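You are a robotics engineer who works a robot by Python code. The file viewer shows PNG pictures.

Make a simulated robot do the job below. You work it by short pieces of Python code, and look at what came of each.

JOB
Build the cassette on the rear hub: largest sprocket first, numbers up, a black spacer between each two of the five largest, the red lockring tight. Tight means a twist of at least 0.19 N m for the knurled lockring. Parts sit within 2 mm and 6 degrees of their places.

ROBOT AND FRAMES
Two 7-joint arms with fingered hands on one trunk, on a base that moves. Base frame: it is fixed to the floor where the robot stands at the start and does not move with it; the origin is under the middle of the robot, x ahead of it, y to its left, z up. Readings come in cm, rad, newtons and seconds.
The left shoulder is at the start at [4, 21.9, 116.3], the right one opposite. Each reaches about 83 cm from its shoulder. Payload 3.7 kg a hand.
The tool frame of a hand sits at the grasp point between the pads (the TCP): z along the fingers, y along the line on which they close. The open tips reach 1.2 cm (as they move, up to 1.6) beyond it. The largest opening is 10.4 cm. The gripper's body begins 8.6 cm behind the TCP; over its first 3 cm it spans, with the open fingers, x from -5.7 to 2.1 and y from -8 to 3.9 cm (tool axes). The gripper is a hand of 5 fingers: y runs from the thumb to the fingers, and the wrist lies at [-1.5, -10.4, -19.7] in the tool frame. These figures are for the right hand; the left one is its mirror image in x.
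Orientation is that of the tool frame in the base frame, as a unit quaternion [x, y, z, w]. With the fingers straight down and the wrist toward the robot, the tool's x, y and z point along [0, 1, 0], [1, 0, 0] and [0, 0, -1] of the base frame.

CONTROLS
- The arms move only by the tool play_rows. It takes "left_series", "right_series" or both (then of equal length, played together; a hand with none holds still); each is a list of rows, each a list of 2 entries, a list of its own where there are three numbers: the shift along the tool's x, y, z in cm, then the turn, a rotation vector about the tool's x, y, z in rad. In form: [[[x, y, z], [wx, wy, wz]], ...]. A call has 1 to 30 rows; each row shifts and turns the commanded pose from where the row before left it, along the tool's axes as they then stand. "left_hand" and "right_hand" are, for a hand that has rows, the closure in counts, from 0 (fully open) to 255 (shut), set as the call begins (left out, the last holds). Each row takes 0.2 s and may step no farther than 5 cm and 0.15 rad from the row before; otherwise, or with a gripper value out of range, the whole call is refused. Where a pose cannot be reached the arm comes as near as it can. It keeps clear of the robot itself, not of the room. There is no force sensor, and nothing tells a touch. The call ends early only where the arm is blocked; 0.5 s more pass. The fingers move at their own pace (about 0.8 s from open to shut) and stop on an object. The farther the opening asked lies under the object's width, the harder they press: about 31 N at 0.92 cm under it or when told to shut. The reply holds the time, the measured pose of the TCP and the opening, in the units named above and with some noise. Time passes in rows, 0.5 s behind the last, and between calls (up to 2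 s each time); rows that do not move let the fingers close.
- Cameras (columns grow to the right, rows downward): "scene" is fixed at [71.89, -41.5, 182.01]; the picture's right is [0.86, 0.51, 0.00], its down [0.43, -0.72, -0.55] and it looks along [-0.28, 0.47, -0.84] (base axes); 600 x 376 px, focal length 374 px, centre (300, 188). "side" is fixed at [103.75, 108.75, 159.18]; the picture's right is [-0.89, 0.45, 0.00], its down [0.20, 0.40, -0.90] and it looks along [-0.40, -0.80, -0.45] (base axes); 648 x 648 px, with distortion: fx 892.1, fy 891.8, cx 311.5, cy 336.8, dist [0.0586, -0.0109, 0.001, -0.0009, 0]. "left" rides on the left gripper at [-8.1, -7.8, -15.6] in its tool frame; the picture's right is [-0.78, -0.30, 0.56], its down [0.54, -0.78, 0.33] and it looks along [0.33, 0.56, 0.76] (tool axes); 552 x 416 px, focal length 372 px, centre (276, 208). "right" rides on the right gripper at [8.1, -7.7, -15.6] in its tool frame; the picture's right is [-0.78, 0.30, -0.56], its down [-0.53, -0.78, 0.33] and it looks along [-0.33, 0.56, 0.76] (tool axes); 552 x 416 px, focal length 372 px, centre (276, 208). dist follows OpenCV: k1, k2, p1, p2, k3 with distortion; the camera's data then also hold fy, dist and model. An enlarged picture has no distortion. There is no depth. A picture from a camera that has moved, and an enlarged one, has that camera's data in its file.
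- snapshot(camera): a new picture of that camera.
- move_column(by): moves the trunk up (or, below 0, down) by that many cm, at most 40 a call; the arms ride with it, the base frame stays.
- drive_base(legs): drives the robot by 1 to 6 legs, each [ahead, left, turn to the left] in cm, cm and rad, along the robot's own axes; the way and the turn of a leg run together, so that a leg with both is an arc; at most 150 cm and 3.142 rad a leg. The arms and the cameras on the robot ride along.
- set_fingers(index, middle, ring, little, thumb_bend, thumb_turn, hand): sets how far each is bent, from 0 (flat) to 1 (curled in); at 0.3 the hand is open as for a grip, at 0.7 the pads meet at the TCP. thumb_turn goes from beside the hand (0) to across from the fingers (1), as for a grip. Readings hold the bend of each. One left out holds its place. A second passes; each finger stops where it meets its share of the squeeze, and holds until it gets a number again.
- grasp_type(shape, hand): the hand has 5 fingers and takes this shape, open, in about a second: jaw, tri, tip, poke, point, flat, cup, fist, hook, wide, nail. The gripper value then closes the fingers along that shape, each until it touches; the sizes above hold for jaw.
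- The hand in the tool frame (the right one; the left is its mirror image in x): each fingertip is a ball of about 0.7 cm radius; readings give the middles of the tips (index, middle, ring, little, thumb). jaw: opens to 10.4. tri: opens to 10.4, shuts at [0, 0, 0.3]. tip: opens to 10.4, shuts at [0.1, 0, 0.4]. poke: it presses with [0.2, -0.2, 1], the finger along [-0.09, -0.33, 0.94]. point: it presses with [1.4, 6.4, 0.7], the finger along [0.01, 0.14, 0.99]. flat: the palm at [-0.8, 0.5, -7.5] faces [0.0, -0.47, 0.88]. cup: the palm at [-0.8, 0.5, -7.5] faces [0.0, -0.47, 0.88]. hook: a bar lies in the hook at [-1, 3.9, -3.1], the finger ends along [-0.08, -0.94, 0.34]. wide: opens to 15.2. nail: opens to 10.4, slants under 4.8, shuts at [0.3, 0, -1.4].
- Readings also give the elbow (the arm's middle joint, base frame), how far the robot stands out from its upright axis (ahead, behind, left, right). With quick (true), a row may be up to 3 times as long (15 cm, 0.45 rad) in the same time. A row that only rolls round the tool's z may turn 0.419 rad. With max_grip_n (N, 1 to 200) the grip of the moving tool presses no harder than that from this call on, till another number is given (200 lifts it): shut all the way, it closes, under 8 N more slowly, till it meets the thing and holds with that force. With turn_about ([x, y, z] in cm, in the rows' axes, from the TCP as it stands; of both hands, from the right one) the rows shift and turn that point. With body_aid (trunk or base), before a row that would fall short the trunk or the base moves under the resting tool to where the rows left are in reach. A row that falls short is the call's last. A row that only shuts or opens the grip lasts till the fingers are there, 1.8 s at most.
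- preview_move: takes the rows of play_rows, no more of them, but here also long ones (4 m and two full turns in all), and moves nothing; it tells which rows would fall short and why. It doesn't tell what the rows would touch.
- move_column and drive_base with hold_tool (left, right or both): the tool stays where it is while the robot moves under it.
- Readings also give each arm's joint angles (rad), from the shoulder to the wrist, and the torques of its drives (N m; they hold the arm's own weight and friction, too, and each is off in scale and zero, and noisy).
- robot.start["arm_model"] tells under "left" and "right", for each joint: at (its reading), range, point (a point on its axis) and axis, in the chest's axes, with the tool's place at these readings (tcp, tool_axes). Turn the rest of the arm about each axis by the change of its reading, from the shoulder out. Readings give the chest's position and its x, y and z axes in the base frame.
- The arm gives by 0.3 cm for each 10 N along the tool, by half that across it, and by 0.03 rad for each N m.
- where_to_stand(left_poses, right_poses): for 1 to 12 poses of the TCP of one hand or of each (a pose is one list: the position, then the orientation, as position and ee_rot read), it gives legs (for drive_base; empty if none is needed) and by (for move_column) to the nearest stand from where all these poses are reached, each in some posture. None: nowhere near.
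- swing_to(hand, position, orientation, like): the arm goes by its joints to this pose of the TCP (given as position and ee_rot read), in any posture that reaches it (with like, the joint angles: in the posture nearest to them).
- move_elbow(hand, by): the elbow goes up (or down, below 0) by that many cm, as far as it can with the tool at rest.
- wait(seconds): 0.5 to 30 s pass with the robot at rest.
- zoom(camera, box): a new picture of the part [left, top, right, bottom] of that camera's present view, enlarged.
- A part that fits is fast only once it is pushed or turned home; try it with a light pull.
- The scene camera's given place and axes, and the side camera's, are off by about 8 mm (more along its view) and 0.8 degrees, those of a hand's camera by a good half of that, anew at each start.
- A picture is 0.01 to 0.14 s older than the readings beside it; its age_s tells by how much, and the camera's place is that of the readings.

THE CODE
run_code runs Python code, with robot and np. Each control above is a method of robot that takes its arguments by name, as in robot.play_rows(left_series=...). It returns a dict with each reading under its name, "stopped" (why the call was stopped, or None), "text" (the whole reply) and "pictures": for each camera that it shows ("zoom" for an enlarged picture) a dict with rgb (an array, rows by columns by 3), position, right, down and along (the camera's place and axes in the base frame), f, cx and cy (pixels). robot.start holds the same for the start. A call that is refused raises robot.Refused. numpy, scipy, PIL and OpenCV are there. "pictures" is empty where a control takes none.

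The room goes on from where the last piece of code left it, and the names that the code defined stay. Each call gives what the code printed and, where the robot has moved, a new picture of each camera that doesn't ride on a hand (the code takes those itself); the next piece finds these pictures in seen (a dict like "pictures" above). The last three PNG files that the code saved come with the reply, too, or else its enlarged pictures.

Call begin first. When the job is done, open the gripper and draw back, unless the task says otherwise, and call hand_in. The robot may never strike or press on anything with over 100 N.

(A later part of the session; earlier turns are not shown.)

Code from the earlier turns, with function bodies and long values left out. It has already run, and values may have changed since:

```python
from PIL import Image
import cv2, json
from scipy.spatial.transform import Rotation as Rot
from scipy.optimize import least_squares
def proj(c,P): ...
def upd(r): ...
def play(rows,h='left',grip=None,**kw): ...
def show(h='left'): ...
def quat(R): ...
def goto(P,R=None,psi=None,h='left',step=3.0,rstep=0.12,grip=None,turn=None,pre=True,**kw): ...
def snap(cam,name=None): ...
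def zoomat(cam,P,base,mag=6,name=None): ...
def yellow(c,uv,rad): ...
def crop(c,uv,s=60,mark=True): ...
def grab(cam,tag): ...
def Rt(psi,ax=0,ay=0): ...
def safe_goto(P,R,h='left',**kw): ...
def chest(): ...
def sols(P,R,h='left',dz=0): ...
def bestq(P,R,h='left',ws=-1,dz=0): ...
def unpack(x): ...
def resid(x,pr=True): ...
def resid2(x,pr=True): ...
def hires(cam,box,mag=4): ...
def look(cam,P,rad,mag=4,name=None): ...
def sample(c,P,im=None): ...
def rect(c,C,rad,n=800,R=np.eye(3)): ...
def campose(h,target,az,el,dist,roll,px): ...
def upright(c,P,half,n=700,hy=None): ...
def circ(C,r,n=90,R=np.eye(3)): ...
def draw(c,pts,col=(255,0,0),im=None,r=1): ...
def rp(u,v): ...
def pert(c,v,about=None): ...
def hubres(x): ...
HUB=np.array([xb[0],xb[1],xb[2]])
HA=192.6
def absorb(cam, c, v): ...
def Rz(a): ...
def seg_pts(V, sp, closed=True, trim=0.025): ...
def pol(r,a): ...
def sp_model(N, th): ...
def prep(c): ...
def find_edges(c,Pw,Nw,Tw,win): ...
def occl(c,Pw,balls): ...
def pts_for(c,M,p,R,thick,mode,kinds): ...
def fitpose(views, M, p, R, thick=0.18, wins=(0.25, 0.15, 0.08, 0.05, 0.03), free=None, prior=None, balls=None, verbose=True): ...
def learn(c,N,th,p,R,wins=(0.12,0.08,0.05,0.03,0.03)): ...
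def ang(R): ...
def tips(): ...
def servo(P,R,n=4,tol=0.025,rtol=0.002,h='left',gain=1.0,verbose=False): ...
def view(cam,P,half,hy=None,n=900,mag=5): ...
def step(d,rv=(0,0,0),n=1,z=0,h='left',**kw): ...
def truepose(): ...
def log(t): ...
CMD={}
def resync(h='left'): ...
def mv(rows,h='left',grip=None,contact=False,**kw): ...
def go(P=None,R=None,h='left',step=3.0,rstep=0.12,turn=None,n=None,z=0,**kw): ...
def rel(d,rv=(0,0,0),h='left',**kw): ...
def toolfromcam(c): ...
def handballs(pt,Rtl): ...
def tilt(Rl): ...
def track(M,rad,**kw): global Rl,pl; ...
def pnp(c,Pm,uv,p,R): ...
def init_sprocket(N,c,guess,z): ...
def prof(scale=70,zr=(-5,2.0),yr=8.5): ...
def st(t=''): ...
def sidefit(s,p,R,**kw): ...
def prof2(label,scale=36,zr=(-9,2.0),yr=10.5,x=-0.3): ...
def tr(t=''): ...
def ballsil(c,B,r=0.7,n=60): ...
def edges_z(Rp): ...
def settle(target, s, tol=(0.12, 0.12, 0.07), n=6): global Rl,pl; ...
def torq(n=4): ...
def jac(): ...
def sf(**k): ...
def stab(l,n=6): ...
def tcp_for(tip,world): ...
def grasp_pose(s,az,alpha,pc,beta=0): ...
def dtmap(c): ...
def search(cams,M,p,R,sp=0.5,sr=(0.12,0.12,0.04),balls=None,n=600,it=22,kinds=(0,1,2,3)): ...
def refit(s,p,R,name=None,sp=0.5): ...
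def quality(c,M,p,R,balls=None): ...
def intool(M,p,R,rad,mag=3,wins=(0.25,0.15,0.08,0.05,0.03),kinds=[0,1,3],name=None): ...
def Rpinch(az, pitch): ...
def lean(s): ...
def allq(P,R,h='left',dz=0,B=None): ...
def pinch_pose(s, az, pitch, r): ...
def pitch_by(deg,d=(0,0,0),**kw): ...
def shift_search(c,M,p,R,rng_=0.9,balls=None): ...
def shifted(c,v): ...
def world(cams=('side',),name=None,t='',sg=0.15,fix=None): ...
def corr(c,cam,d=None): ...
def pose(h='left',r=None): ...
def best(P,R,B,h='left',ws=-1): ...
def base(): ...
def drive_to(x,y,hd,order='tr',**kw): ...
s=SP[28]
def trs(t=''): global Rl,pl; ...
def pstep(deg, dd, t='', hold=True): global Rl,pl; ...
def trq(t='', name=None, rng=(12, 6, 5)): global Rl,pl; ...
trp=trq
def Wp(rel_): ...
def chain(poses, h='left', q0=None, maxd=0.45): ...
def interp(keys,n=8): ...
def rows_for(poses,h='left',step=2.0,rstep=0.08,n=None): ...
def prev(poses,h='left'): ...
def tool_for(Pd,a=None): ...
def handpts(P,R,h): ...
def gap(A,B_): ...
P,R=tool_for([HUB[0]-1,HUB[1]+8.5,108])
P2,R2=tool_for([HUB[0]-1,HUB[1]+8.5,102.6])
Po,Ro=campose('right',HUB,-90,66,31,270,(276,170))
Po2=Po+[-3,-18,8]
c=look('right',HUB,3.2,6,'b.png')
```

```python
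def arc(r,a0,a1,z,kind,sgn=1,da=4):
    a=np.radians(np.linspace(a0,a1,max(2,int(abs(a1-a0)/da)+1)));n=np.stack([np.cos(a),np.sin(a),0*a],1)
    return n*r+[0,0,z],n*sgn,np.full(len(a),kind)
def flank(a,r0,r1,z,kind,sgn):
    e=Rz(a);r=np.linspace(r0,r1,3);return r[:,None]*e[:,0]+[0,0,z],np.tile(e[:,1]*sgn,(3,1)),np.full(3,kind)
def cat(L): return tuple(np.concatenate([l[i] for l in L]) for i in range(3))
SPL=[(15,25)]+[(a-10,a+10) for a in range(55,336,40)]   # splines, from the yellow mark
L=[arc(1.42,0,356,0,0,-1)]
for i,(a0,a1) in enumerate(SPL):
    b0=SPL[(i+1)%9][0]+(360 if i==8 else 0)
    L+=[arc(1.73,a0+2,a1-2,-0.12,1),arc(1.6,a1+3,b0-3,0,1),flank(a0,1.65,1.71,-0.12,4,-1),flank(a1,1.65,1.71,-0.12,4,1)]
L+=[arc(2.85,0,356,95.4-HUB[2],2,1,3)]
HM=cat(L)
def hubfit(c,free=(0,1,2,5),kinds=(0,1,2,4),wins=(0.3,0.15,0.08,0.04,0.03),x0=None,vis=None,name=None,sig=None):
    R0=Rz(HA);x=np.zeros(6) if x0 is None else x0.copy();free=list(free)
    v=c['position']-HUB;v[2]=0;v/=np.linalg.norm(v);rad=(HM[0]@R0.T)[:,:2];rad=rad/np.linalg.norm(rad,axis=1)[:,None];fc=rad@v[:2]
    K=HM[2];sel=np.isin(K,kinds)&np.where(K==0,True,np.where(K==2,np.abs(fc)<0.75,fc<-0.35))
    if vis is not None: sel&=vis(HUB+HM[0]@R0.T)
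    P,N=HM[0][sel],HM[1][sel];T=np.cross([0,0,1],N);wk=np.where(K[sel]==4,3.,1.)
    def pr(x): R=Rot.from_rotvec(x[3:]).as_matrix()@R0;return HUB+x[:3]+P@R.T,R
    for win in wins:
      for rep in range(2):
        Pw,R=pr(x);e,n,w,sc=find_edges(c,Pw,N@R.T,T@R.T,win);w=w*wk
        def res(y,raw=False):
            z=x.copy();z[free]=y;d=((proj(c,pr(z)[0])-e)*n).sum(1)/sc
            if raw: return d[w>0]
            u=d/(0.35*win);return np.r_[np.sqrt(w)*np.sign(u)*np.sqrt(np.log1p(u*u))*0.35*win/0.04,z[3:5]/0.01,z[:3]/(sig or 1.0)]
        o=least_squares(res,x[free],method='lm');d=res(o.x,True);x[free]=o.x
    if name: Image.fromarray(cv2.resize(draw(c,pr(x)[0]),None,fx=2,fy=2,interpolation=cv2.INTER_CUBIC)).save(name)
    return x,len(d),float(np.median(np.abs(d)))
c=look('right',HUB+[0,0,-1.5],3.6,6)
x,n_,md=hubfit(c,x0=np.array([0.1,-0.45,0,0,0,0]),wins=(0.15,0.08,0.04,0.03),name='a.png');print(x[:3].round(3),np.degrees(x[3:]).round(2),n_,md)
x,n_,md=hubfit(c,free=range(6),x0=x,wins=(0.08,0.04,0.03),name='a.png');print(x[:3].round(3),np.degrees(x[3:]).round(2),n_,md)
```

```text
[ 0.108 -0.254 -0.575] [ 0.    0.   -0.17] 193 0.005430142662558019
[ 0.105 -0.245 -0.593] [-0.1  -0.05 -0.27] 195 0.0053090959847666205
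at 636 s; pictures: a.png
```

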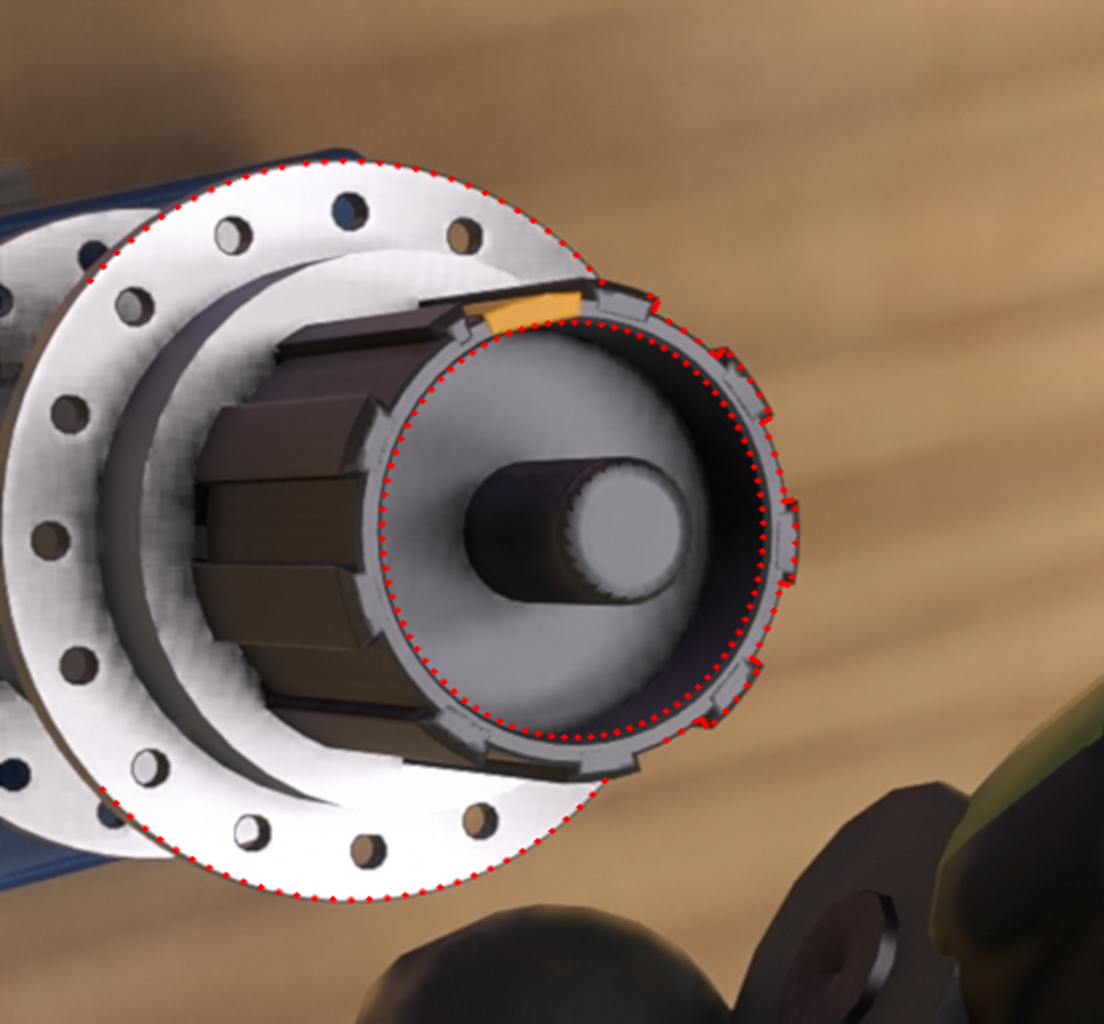

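```python
RC={}
def rset(c,x):
    D=Rot.from_rotvec(-x[3:]).as_matrix()
    RC.update(position=HUB+D@(c['position']-HUB-x[:3]),right=D@c['right'],down=D@c['down'],along=D@c['along'])
x,n_,md=hubfit(c,x0=x*[1,1,1,0,0,1],wins=(0.04,0.03));rset(c,x)
def rlook(P,rad,mag=6):
    b=dict(RC,f=372.5,cx=276,cy=208);u,v=proj(b,P);rp=rad*372.5/((np.array(P)-b['position'])@b['along'])
    c=hires('right',[u-rp,v-rp,u+rp,v+rp],mag);c=dict(c);c.update(RC);return c
def rballs():
    pt,Rr=pose('right');return [(pt+Rr@np.array(b[:3]),b[3]) for b in([1.9,1.75,-1.9,1.1],[2.2,0,-3,1.3],[2,-2,-5,1.8],[1,-4,-8,2.6],[0.5,3,-2.5,1.3],[0.5,1,-3,1.4],[0.5,4,-5,1.3],[0,0,-8,3.5],[-1,-4,-12,4])]
def through(c,p,R,rb=1.6):
    # which points are seen through the bore of a part at p,R (or lie above it)
    def f(Pw):
        n=R[:,2];d=Pw-c['position'];o=np.ones(len(Pw),bool)
        for dz in(0,-0.18):
            t=((p+dz*n-c['position'])@n)/(d@n);X=c['position']+d*t[:,None]-p-dz*n;o&=(t>1)|(np.linalg.norm(X,axis=1)<rb-0.04)
        return o
    return f
def wfit(t='',name=None,pinch=True,reg=True,sgl=0.15,cams=('side','right')):
    global PW,RW
    p_,R_=trp(t) if pinch else track(s['M'],s['Rp']+1)[:2]
    pt,Rtl=pose();B=handballs(pt,Rtl)
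    cl=look('left',p_,s['Rp']+1.2,3);cs=look('side',p_,s['Rp']+1.2,5);cr=rlook(p_,s['Rp']+0.9,4)
    Br=B+rballs();A=np.eye(3)*1e-2;b=np.zeros(3)
    for k in(cs,cr):
        v=shift_search(k,s['M'],p_,R_,balls=Br);d=p_-k['position'];d/=np.linalg.norm(d);Pm=np.eye(3)-np.outer(d,d);A+=Pm;b+=Pm@v
    v=np.linalg.solve(A,b);B=[(x+v,r) for x,r in B]+rballs()
    V=[(shifted(cl,v),'top',[0,1,3],sgl),(cs,'both',[0,1,3],0.03),(cr,'top',[0,1,2,3],0)]
    p2,R2,sh=fitpose(V,s['M'],p_+v,R_,wins=(0.1,0.06,0.04,0.03),balls=B,verbose=False);q=[round(quality(k,s['M'],p2+h,R2,B),2) for k,h in((cs,sh[1]),(cr,0))]
    hx=np.zeros(6);nn=0
    cz=rlook(HUB,2.6,6)
    if reg:
        vis=through(cz,p2,R2);nv=vis(HUB+HM[0][HM[2]==0]).sum()
        if nv>35: hx,nn,md=hubfit(cz,free=(0,1),kinds=(0,),wins=(0.1,0.05,0.03),vis=vis,sig=0.3)
    PW,RW=p2-hx[:3],R2;da=(ang(R2)-HA+180)%360-180
    print('   REL HUB',(PW-HUB).round(3),'tilt',tilt(R2),'dang %.2f'%da,'q',q,'side sh',sh[1].round(2),'hub sh',hx[:2].round(3),nn)
    if name:
        a=rect(cz,HUB+hx[:3],2.5,760);u=upright(cs,p2,s['Rp']+1,1000,(s['Rp']+1)*0.76)['rgb']
        Image.fromarray(np.concatenate([a,cv2.resize(u,(1000,760))],1)).save(name)
    return PW,RW
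go(*tool_for([HUB[0],HUB[1],102.2]),step=1.5,rstep=0.03)
wfit('over','a.png');
```

```text
over c [0.08 0.03 4.54] droop 3.8 roll 5.3 yaw -0.8 | tips [(4.16, -0.66), (4.29, -0.71), (4.26, 0.39)] | world [ 46.3   -6.19 102.14] ang -167.4 [0.16 0.11] q0.72
   REL HUB [-0.115  0.235  2.309] tilt [0.18 0.25] dang -0.06 q [0.78, 0.31] side sh [ 0.07 -0.02 -0.02] hub sh [ 0.103 -0.023] 17
at 637 s; pictures: scene, side, a.png
```

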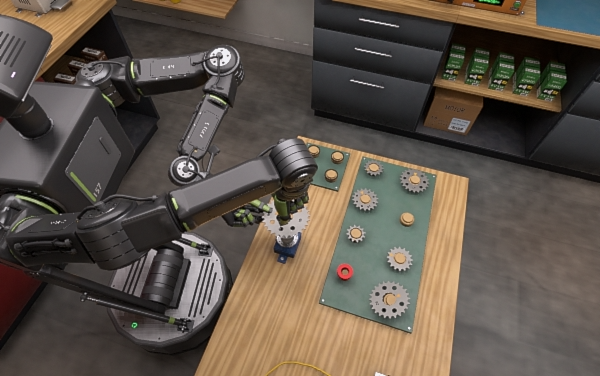

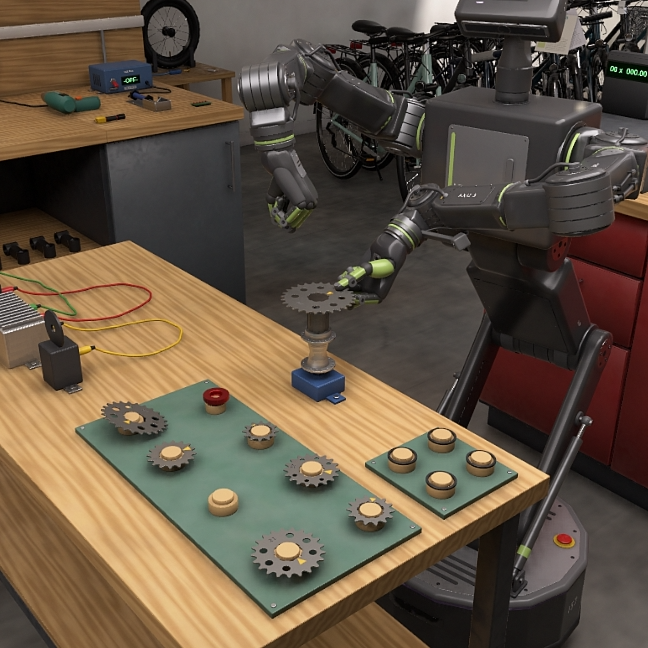

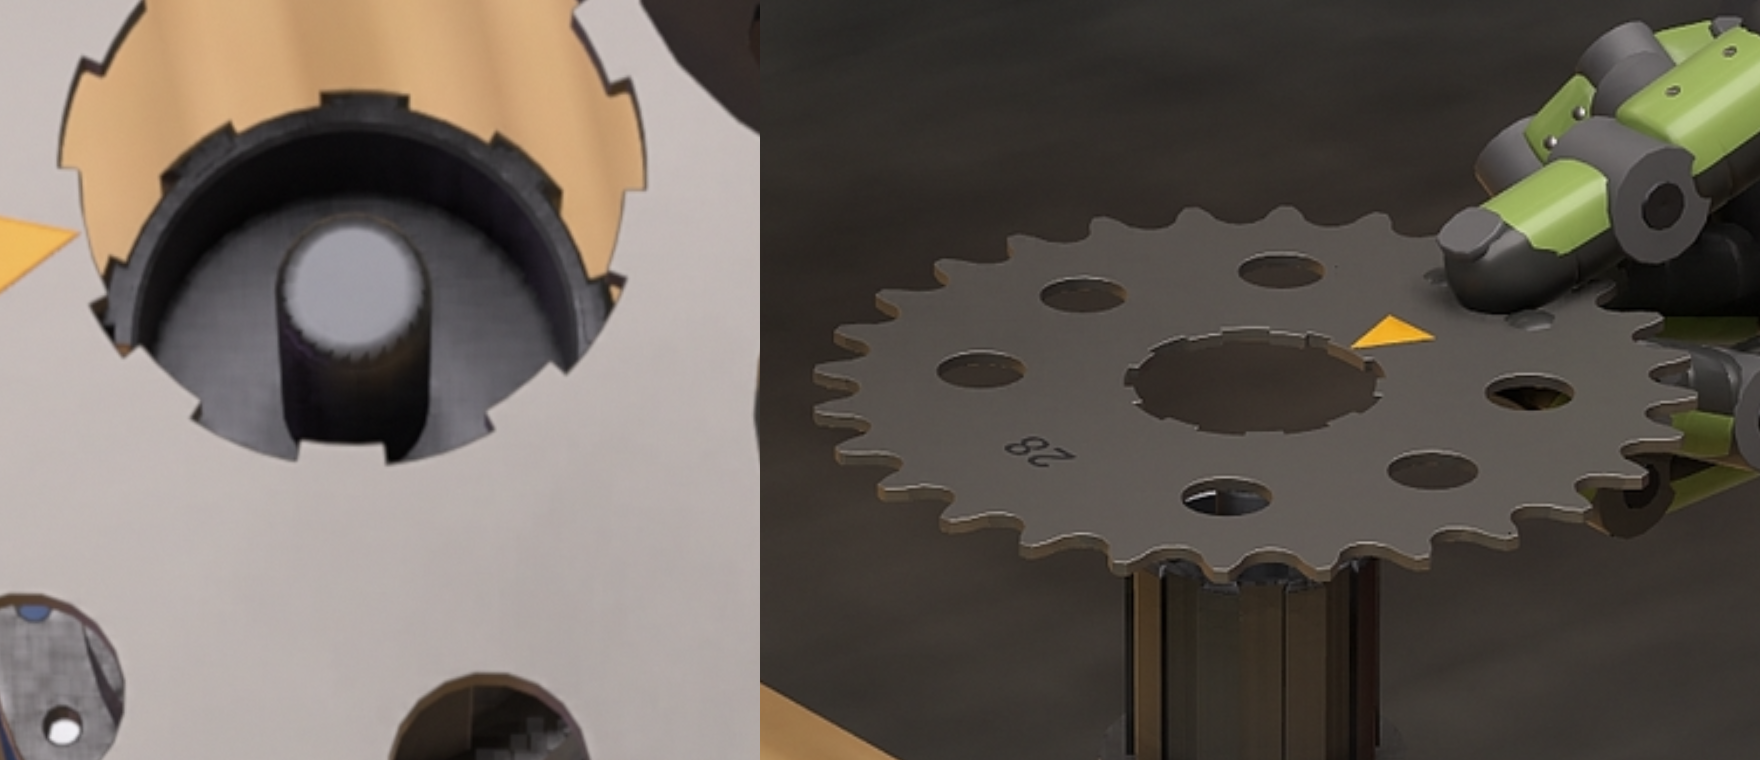

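```python
cr=rlook(PW,s['Rp']+0.9,4)
pt,Rtl=pose();B=handballs(pt,Rtl)+rballs()
v=shift_search(cr,s['M'],PW,RW,balls=B);print(v)
p3,R3,_=fitpose([(cr,'top',[0,1,2,3],0)],s['M'],PW+v,RW,wins=(0.1,0.06,0.04,0.03),balls=B);print(p3-HUB,tilt(R3),ang(R3)%360,quality(cr,s['M'],p3,R3,B))
Pw=p3+s['M'][0]@R3.T;im=draw(cr,Pw[occl(cr,Pw,B)]);Image.fromarray(im).save('a.png')
cz=rlook(HUB,2.6,6);vis=through(cz,p3,R3)
hx,nn,md=hubfit(cz,free=(0,1,5),kinds=(0,1,4),wins=(0.15,0.08,0.05,0.03),vis=vis,sig=0.3,name='b.png');print(hx,nn,md)
```

```text
[ 0.02987851 -0.00098386  0.00251131]
fit n [324] med mm [0.045] shifts [[0.0, -0.0, 0.0]]
[-0.05311325  0.10767721  2.65199015] [-0.09  0.22] 192.81229423501324 0.9672727272727273
[0.16548052 0.15405601 0.         0.         0.         0.13508093] 48 0.012315660203446752
at 637 s; pictures: a.png, b.png
```

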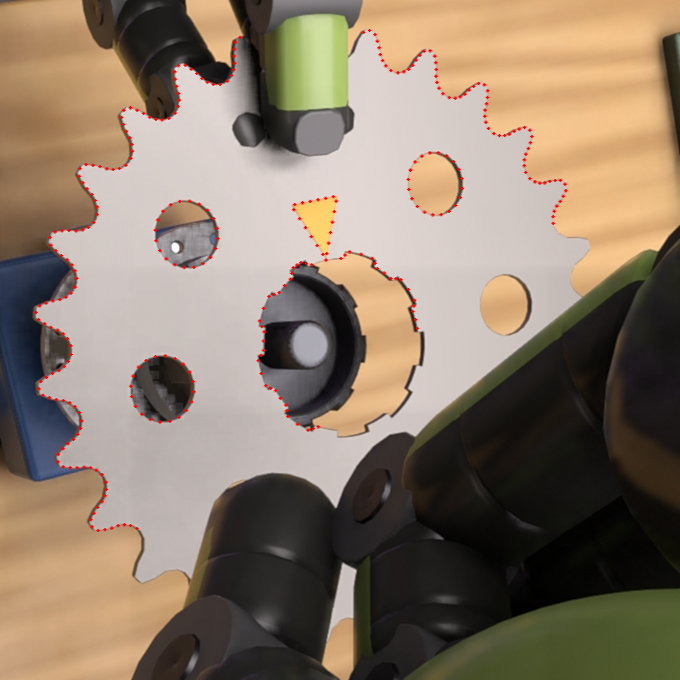

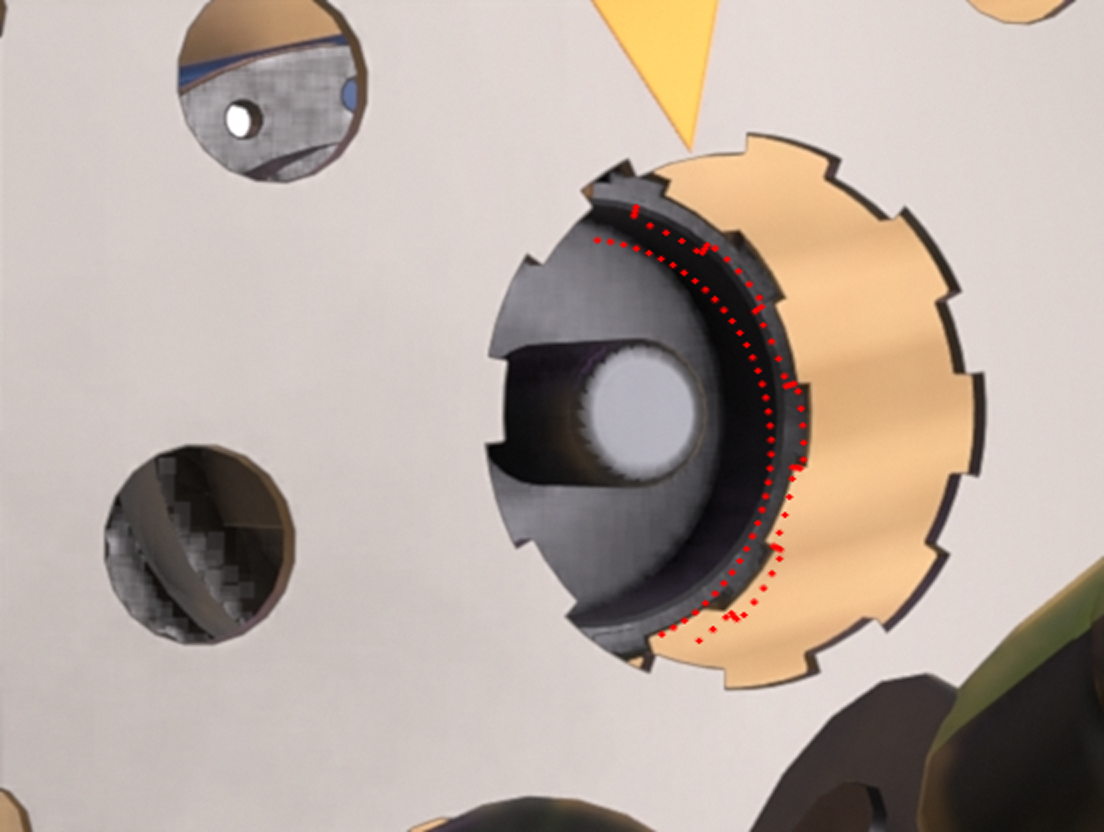

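```python
cref=dict(c);cref.update(RC);AX=np.array([HUB[0],HUB[1],100.64])
TPL=cv2.cvtColor(rect(cref,AX,0.56,112),cv2.COLOR_RGB2GRAY)
def hubreg(cz,p2=None,R2=None,name=None,rb=1.6):
    g=cv2.cvtColor(rect(cz,AX,1.26,252),cv2.COLOR_RGB2GRAY);m=cv2.matchTemplate(g,TPL,cv2.TM_CCOEFF_NORMED);j,i=np.unravel_index(m.argmax(),m.shape)
    x0=np.array([(i-70)/100,-(j-70)/100,0,0,0,0.]);vis=through(cz,p2,R2,rb) if p2 is not None else None
    try: hx,nn,md=hubfit(cz,free=(0,1),kinds=(0,1,4),wins=(0.05,0.03),x0=x0,vis=vis,sig=3,name=name)
    except Exception: hx,nn,md=x0,0,0
    if nn<25 or np.linalg.norm(hx-x0)>0.06: hx=x0
    return hx,'ax %s m%.2f n%d'%((x0[:2]-hx[:2]).round(2),m.max(),nn)
def wfit(t='',name=None,pinch=True,left=True):
    global PW,RW
    if left: p_,R_=trp(t) if pinch else track(s['M'],s['Rp']+1)[:2]
    else: p_,R_=PW,RW
    pt,Rtl=pose();B=handballs(pt,Rtl);Br=B+rballs();M=s['M']
    cs=look('side',p_,s['Rp']+1.2,5);cr=rlook(p_,s['Rp']+0.9,4);cz=rlook(HUB,2.6,6);F=[]
    for k,mode,bb in((cs,'both',B),(cr,'top',Br)):
        v=shift_search(k,M,p_,R_,balls=bb);p2,R2,_=fitpose([(k,mode,[0,1,3] if mode=='both' else [0,1,2,3],0)],M,p_+v,R_,wins=(0.1,0.06,0.04,0.03),balls=bb,verbose=False,prior=np.array([.5,.5,.5,.05,.05,.05]));F.append((p2,R2,quality(k,M,p2,R2,bb)))
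    hx,info=hubreg(cz,F[1][0],F[1][1])
    o=cr['position']-hx[:3];d=F[1][0]-cr['position'];d/=np.linalg.norm(d)
    e=F[0][0]-cs['position'];e/=np.linalg.norm(e);h_=np.cross(e,[0,0,1]);h_/=np.linalg.norm(h_);up=np.cross(h_,e)
    PW=o+d*((F[0][0]-o)@up)/(d@up);lat=(PW-F[0][0])@h_
    nrm=(F[0][1][:,2]+F[1][1][:,2]+R_[:,2]);nrm/=np.linalg.norm(nrm);a=(2*(ang(F[1][1])%360)+ang(F[0][1])%360)/3
    ax=np.cross([0,0,1],nrm);RW=Rot.from_rotvec(ax).as_matrix()@Rz(a)
    print('   REL HUB',(PW-HUB).round(3),'tilt',tilt(RW),'dang %.2f'%(a-HA),'(s %.2f r %.2f)'%(ang(F[0][1])%360-HA,ang(F[1][1])%360-HA),'q %.2f %.2f'%(F[0][2],F[1][2]),'lat %.3f'%lat,'hub sh',hx[:2].round(2),info)
    if name:
        a=rect(cz,HUB+hx[:3],2.5,760);u=upright(cs,PW,s['Rp']+1,1000,(s['Rp']+1)*0.76)['rgb']
        Image.fromarray(np.concatenate([a,cv2.resize(u,(1000,760))],1)).save(name)
    return PW,RW
wfit('over');wfit('again','a.png');
```

```text
over c [0.08 0.03 4.54] droop 3.8 roll 5.3 yaw -0.8 | tips [(4.16, -0.66), (4.29, -0.71), (4.26, 0.39)] | world [ 46.3   -6.19 102.14] ang -167.4 [0.16 0.1 ] q0.71
   REL HUB [0.01  0.102 2.245] tilt [0.08 0.19] dang 0.12 (s -0.05 r 0.21) q 0.79 0.96 lat 0.000 hub sh [-0.07  0.19] ax [-0.   -0.01] m0.95 n89
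again c [0.08 0.03 4.54] droop 3.8 roll 5.3 yaw -0.8 | tips [(4.16, -0.66), (4.29, -0.71), (4.26, 0.39)] | world [ 46.3   -6.19 102.14] ang -167.4 [0.16 0.1 ] q0.72
   REL HUB [0.01  0.102 2.245] tilt [0.08 0.19] dang 0.12 (s -0.05 r 0.21) q 0.80 0.96 lat -0.001 hub sh [-0.07  0.2 ] ax [-0.   -0.02] m0.95 n90
at 637 s; pictures: a.png
```

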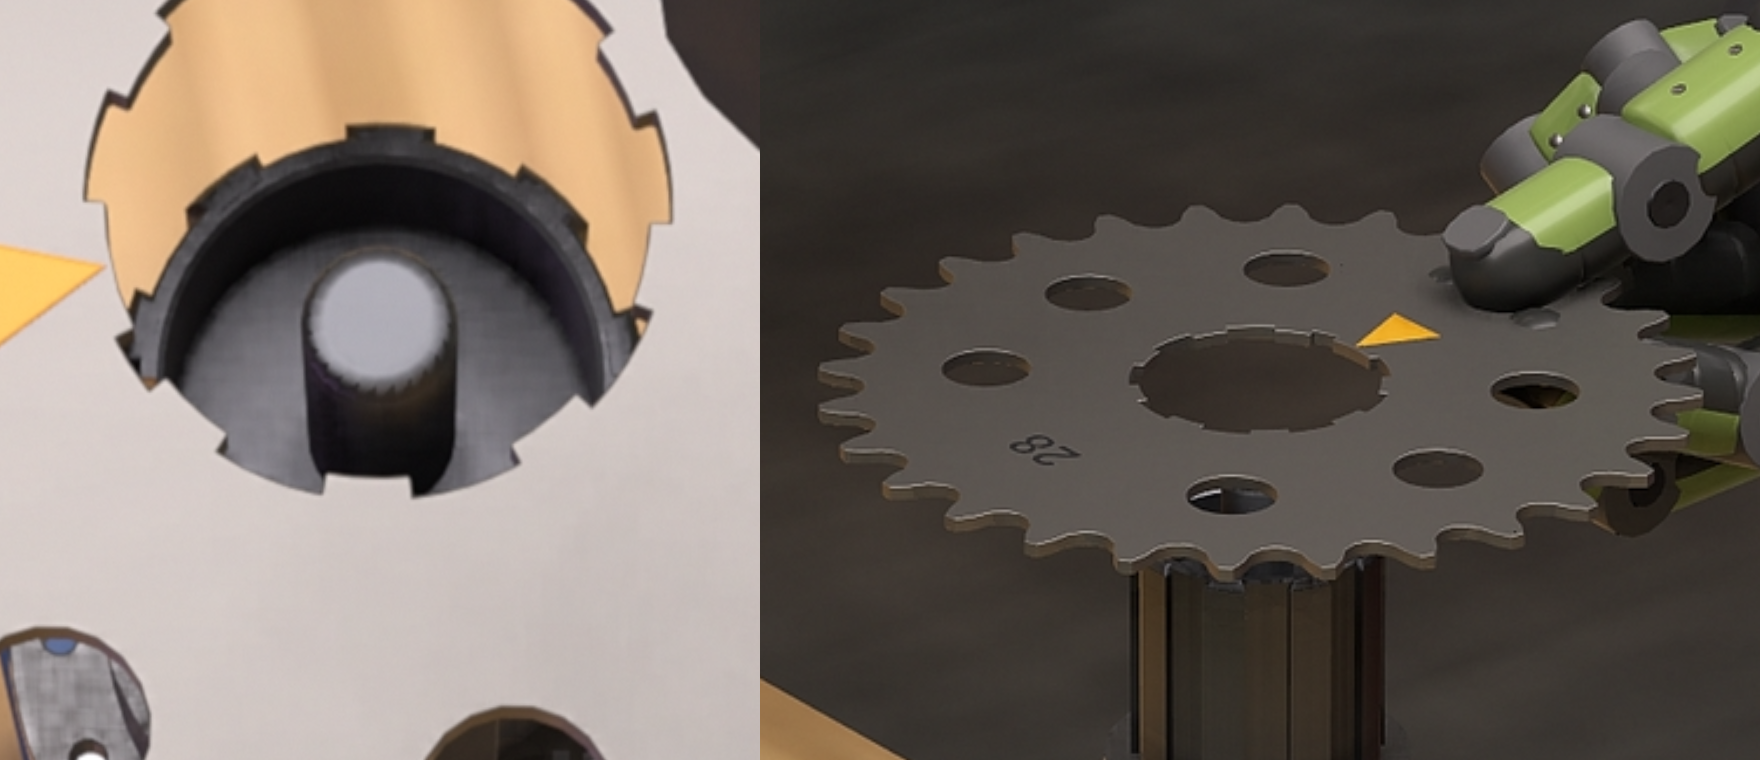

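```python
def aim(z,g=1.0,ga=0.0,**kw):
    d=np.array([HUB[0],HUB[1],HUB[2]+z])-PW;d[:2]*=g
    if ga:
        rv=Rot.from_matrix(Rz(HA)@RW.T).as_rotvec()*ga;p0=CMD['left'][0];D=Rot.from_rotvec(rv).as_matrix()
        d=d+(D@(p0-PW)+PW-p0);return rel(d,rv,contact=True,**kw)
    return rel(d,contact=True,**kw)
aim(1.2,step=0.5);wfit('1.2')
aim(0.5,step=0.4);wfit('0.5','a.png');
```

```text
1.2 c [0.07 0.04 4.55] droop 3.8 roll 5.2 yaw -0.7 | tips [(4.17, -0.66), (4.3, -0.71), (4.27, 0.39)] | world [ 46.34  -6.12 101.22] ang -167.4 [0.08 0.24] q0.71
   REL HUB [0.04  0.096 1.207] tilt [0.1  0.39] dang 0.06 (s -0.09 r 0.13) q 0.80 0.97 lat -0.013 hub sh [-0.05  0.12] ax [-0. -0.] m0.99 n96
0.5 c [0.07 0.04 4.55] droop 3.8 roll 5.2 yaw -0.7 | tips [(4.17, -0.66), (4.3, -0.71), (4.27, 0.39)] | world [ 46.41  -6.19 100.6 ] ang -167.3 [0.01 0.22] q0.70
   REL HUB [0.144 0.033 0.647] tilt [-0.01  0.4 ] dang 0.08 (s -0.07 r 0.16) q 0.82 0.98 lat -0.010 hub sh [-0.05  0.13] ax [ 0.   -0.01] m0.99 n97
at 640 s; pictures: scene, side, a.png
```

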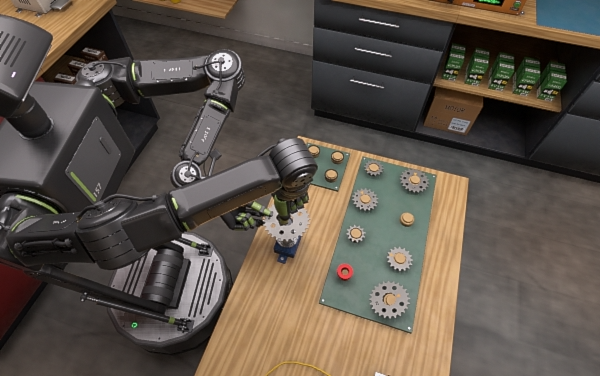

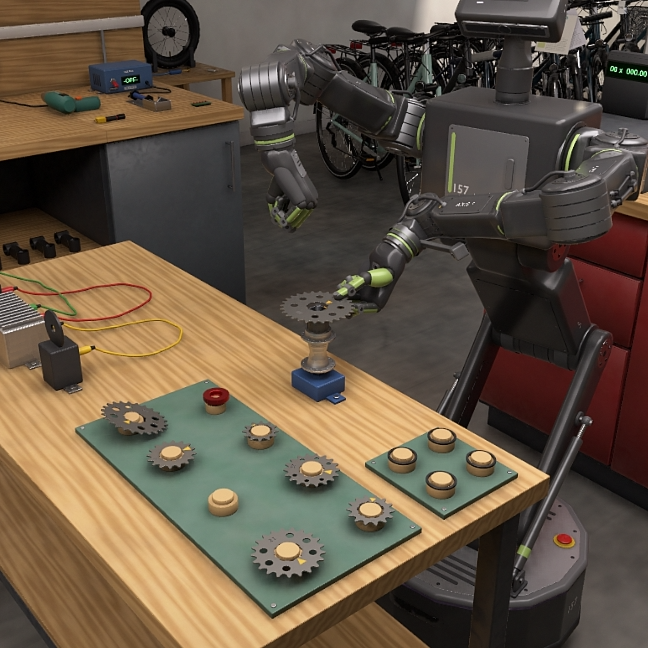

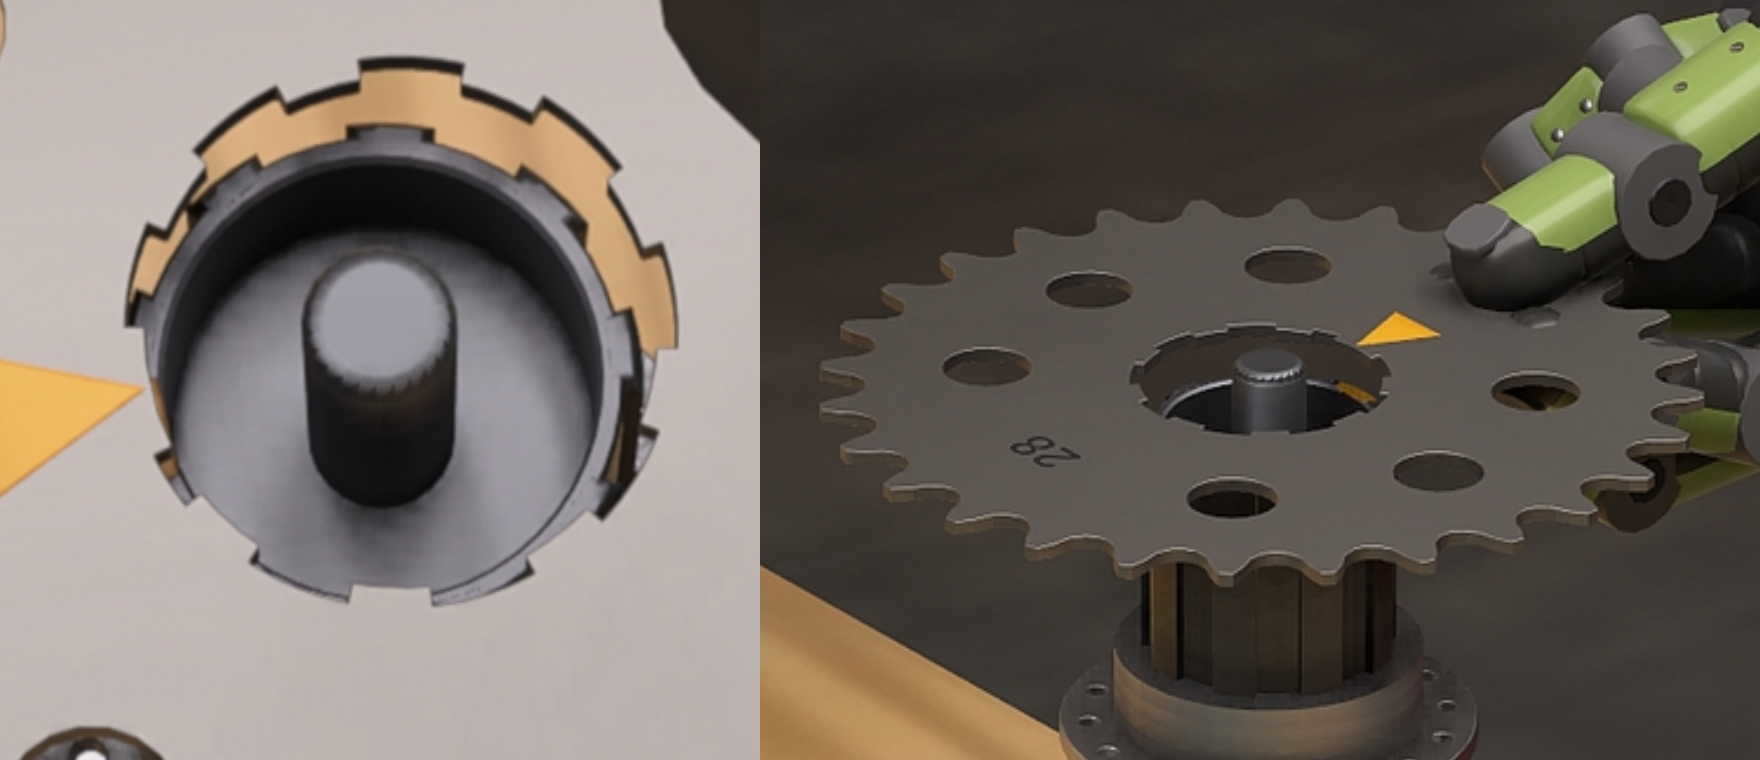

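```python
aim(0.33,g=0.65);wfit('0.33')
if np.hypot(*(PW-HUB)[:2])<0.07:
    aim(-0.1,g=0.5);wfit('-0.1','a.png')
```

```text
0.33 c [0.07 0.03 4.54] droop 3.8 roll 5.2 yaw -0.8 | tips [(4.16, -0.66), (4.29, -0.71), (4.26, 0.39)] | world [ 46.    -6.27 100.17] ang -167.5 [0.13 0.25] q0.71
   REL HUB [-0.088 -0.106  0.28 ] tilt [0.1  0.41] dang -0.03 (s -0.19 r 0.06) q 0.83 0.95 lat 0.002 hub sh [-0.06  0.13] ax [ 0.01 -0.  ] m1.00 n92
at 640 s; pictures: scene, side, 1963_zoom.png, 1964_zoom.png, 1965_zoom.png
```

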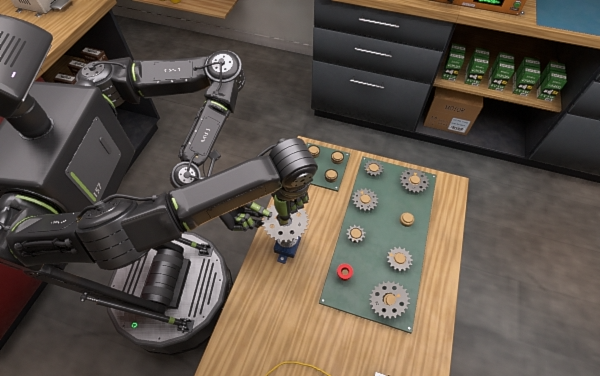

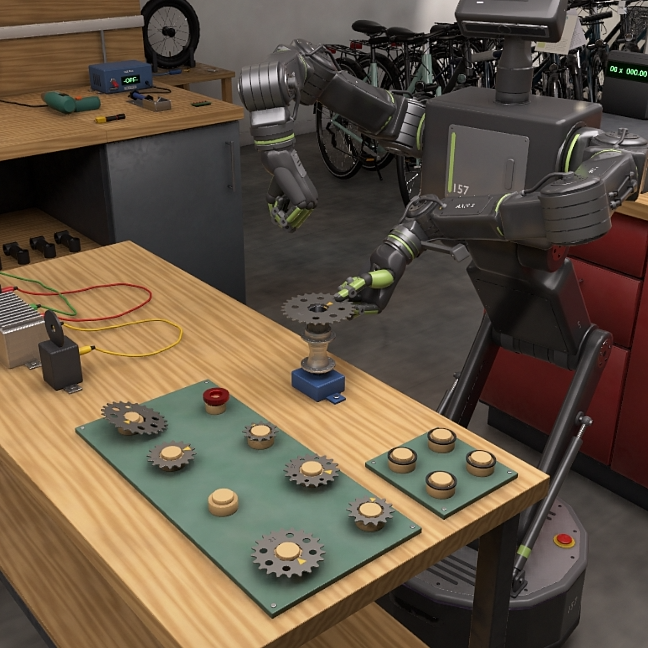

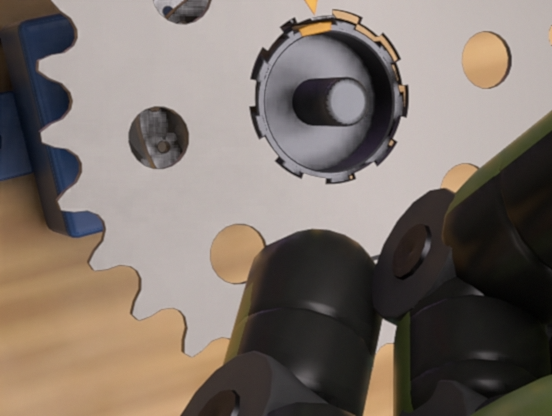

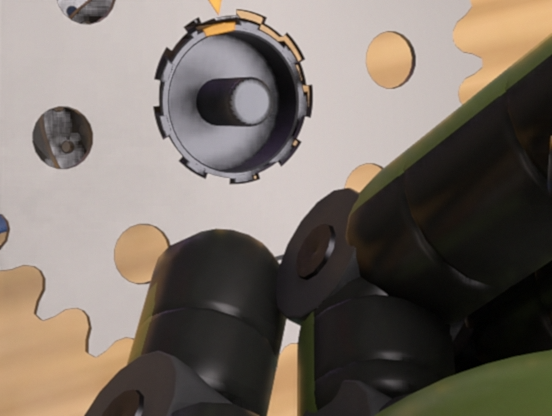

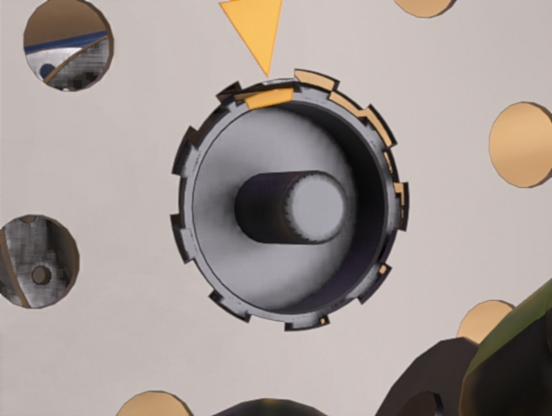

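```python
aim(-0.12,g=0.65);wfit('-0.12','a.png');
```

```text
-0.12 c [0.08 0.04 4.55] droop 3.8 roll 5.2 yaw -0.9 | tips [(4.17, -0.66), (4.3, -0.71), (4.27, 0.39)] | world [46.29 -6.17 99.7 ] ang -167.6 [0.09 0.25] q0.72
   REL HUB [ 0.014  0.037 -0.031] tilt [0.06 0.4 ] dang -0.10 (s -0.22 r -0.04) q 0.77 0.94 lat -0.007 hub sh [-0.05  0.13] ax [ 0. -0.] m1.00 n90
at 641 s; pictures: scene, side, a.png
```

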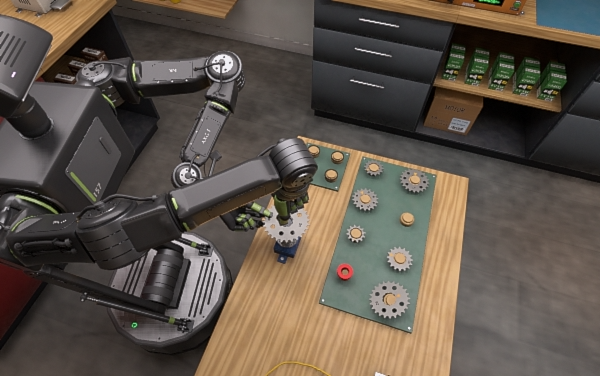

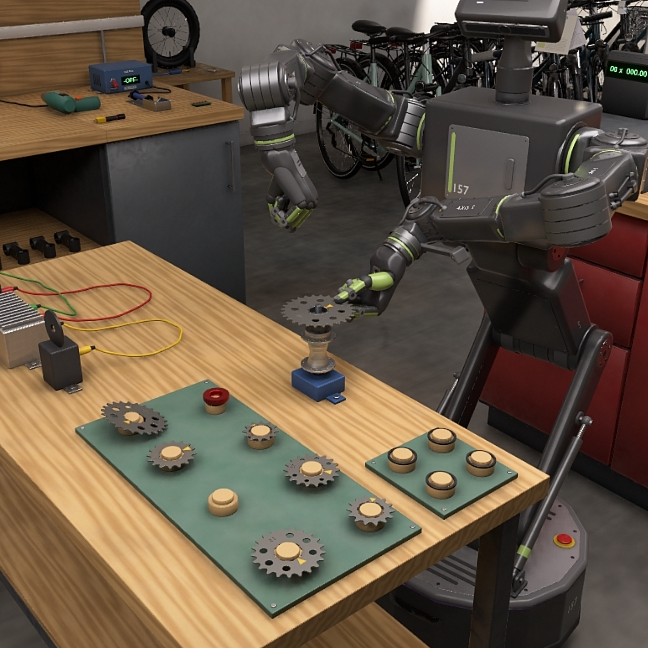

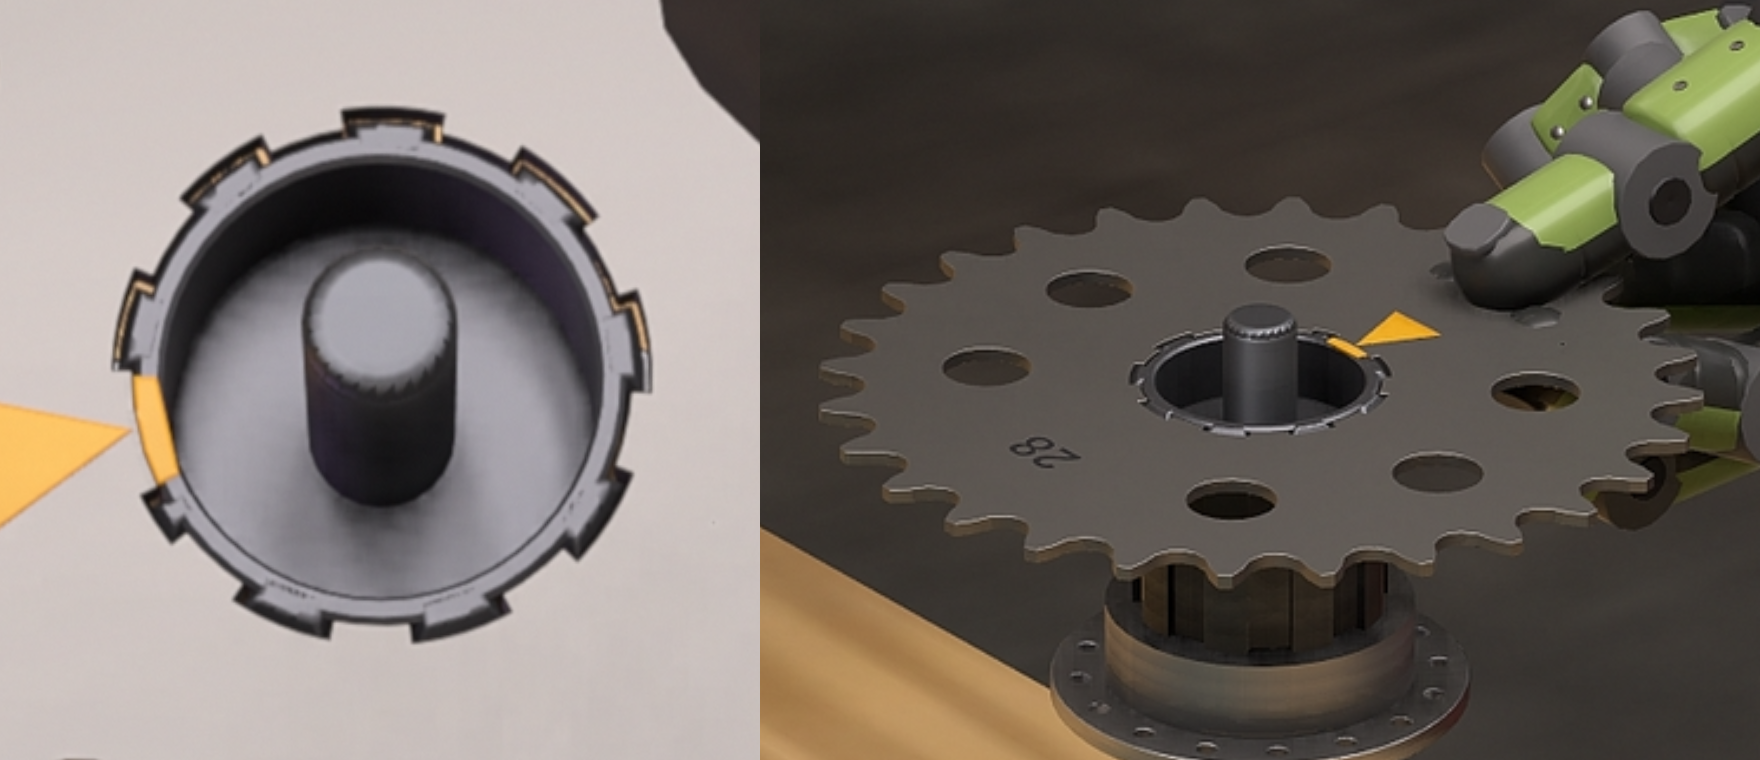

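```python
for i in range(4):
    rel([0,0,-0.5],contact=True,step=0.25);wfit('d%d'%i,'a.png')
    if np.abs(tilt(RW)).max()>2.5: break
```

```text
d0 c [0.09 0.02 4.55] droop 3.6 roll 5.3 yaw -0.9 | tips [(4.18, -0.66), (4.3, -0.71), (4.26, 0.39)] | world [46.25 -6.09 99.28] ang -167.5 [-0.03  0.14] q0.68
   REL HUB [ 0.027  0.028 -0.474] tilt [-0.12  0.24] dang -0.12 (s -0.29 r -0.04) q 0.79 0.95 lat -0.006 hub sh [-0.05  0.14] ax [ 0.   -0.01] m1.00 n130
d1 c [0.07 0.   4.55] droop 3.4 roll 5.3 yaw -0.7 | tips [(4.17, -0.67), (4.3, -0.71), (4.26, 0.39)] | world [46.34 -6.2  98.79] ang -167.3 [-0.33  0.14] q0.58
   REL HUB [ 0.03   0.042 -1.042] tilt [-0.43  0.24] dang 0.09 (s -0.10 r 0.19) q 0.80 0.93 lat 0.002 hub sh [-0.02  0.12] ax [ 0. -0.] m1.00 n131
d2 c [ 0.06 -0.03  4.54] droop 3.2 roll 5.3 yaw -0.6 | tips [(4.16, -0.68), (4.29, -0.72), (4.24, 0.38)] | world [46.23 -6.25 98.52] ang -167.2 [-0.49  0.01] q0.62
   REL HUB [ 0.031  0.016 -1.429] tilt [-0.55  0.17] dang 0.26 (s 0.10 r 0.33) q 0.79 0.93 lat -0.009 hub sh [-0.06  0.13] ax [0.01 0.  ] m1.00 n132
d3 c [0.09 0.01 4.54] droop 3.5 roll 5.3 yaw -0.9 | tips [(4.17, -0.67), (4.29, -0.72), (4.26, 0.38)] | world [46.27 -6.11 97.78] ang -167.5 [-0.08  0.15] q0.56
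   REL HUB [ 0.025  0.027 -2.044] tilt [-0.17  0.23] dang -0.08 (s -0.23 r -0.01) q 0.72 0.94 lat -0.010 hub sh [-0.05  0.13] ax [ 0.01 -0.  ] m0.99 n132
at 644 s; pictures: scene, side, a.png
```

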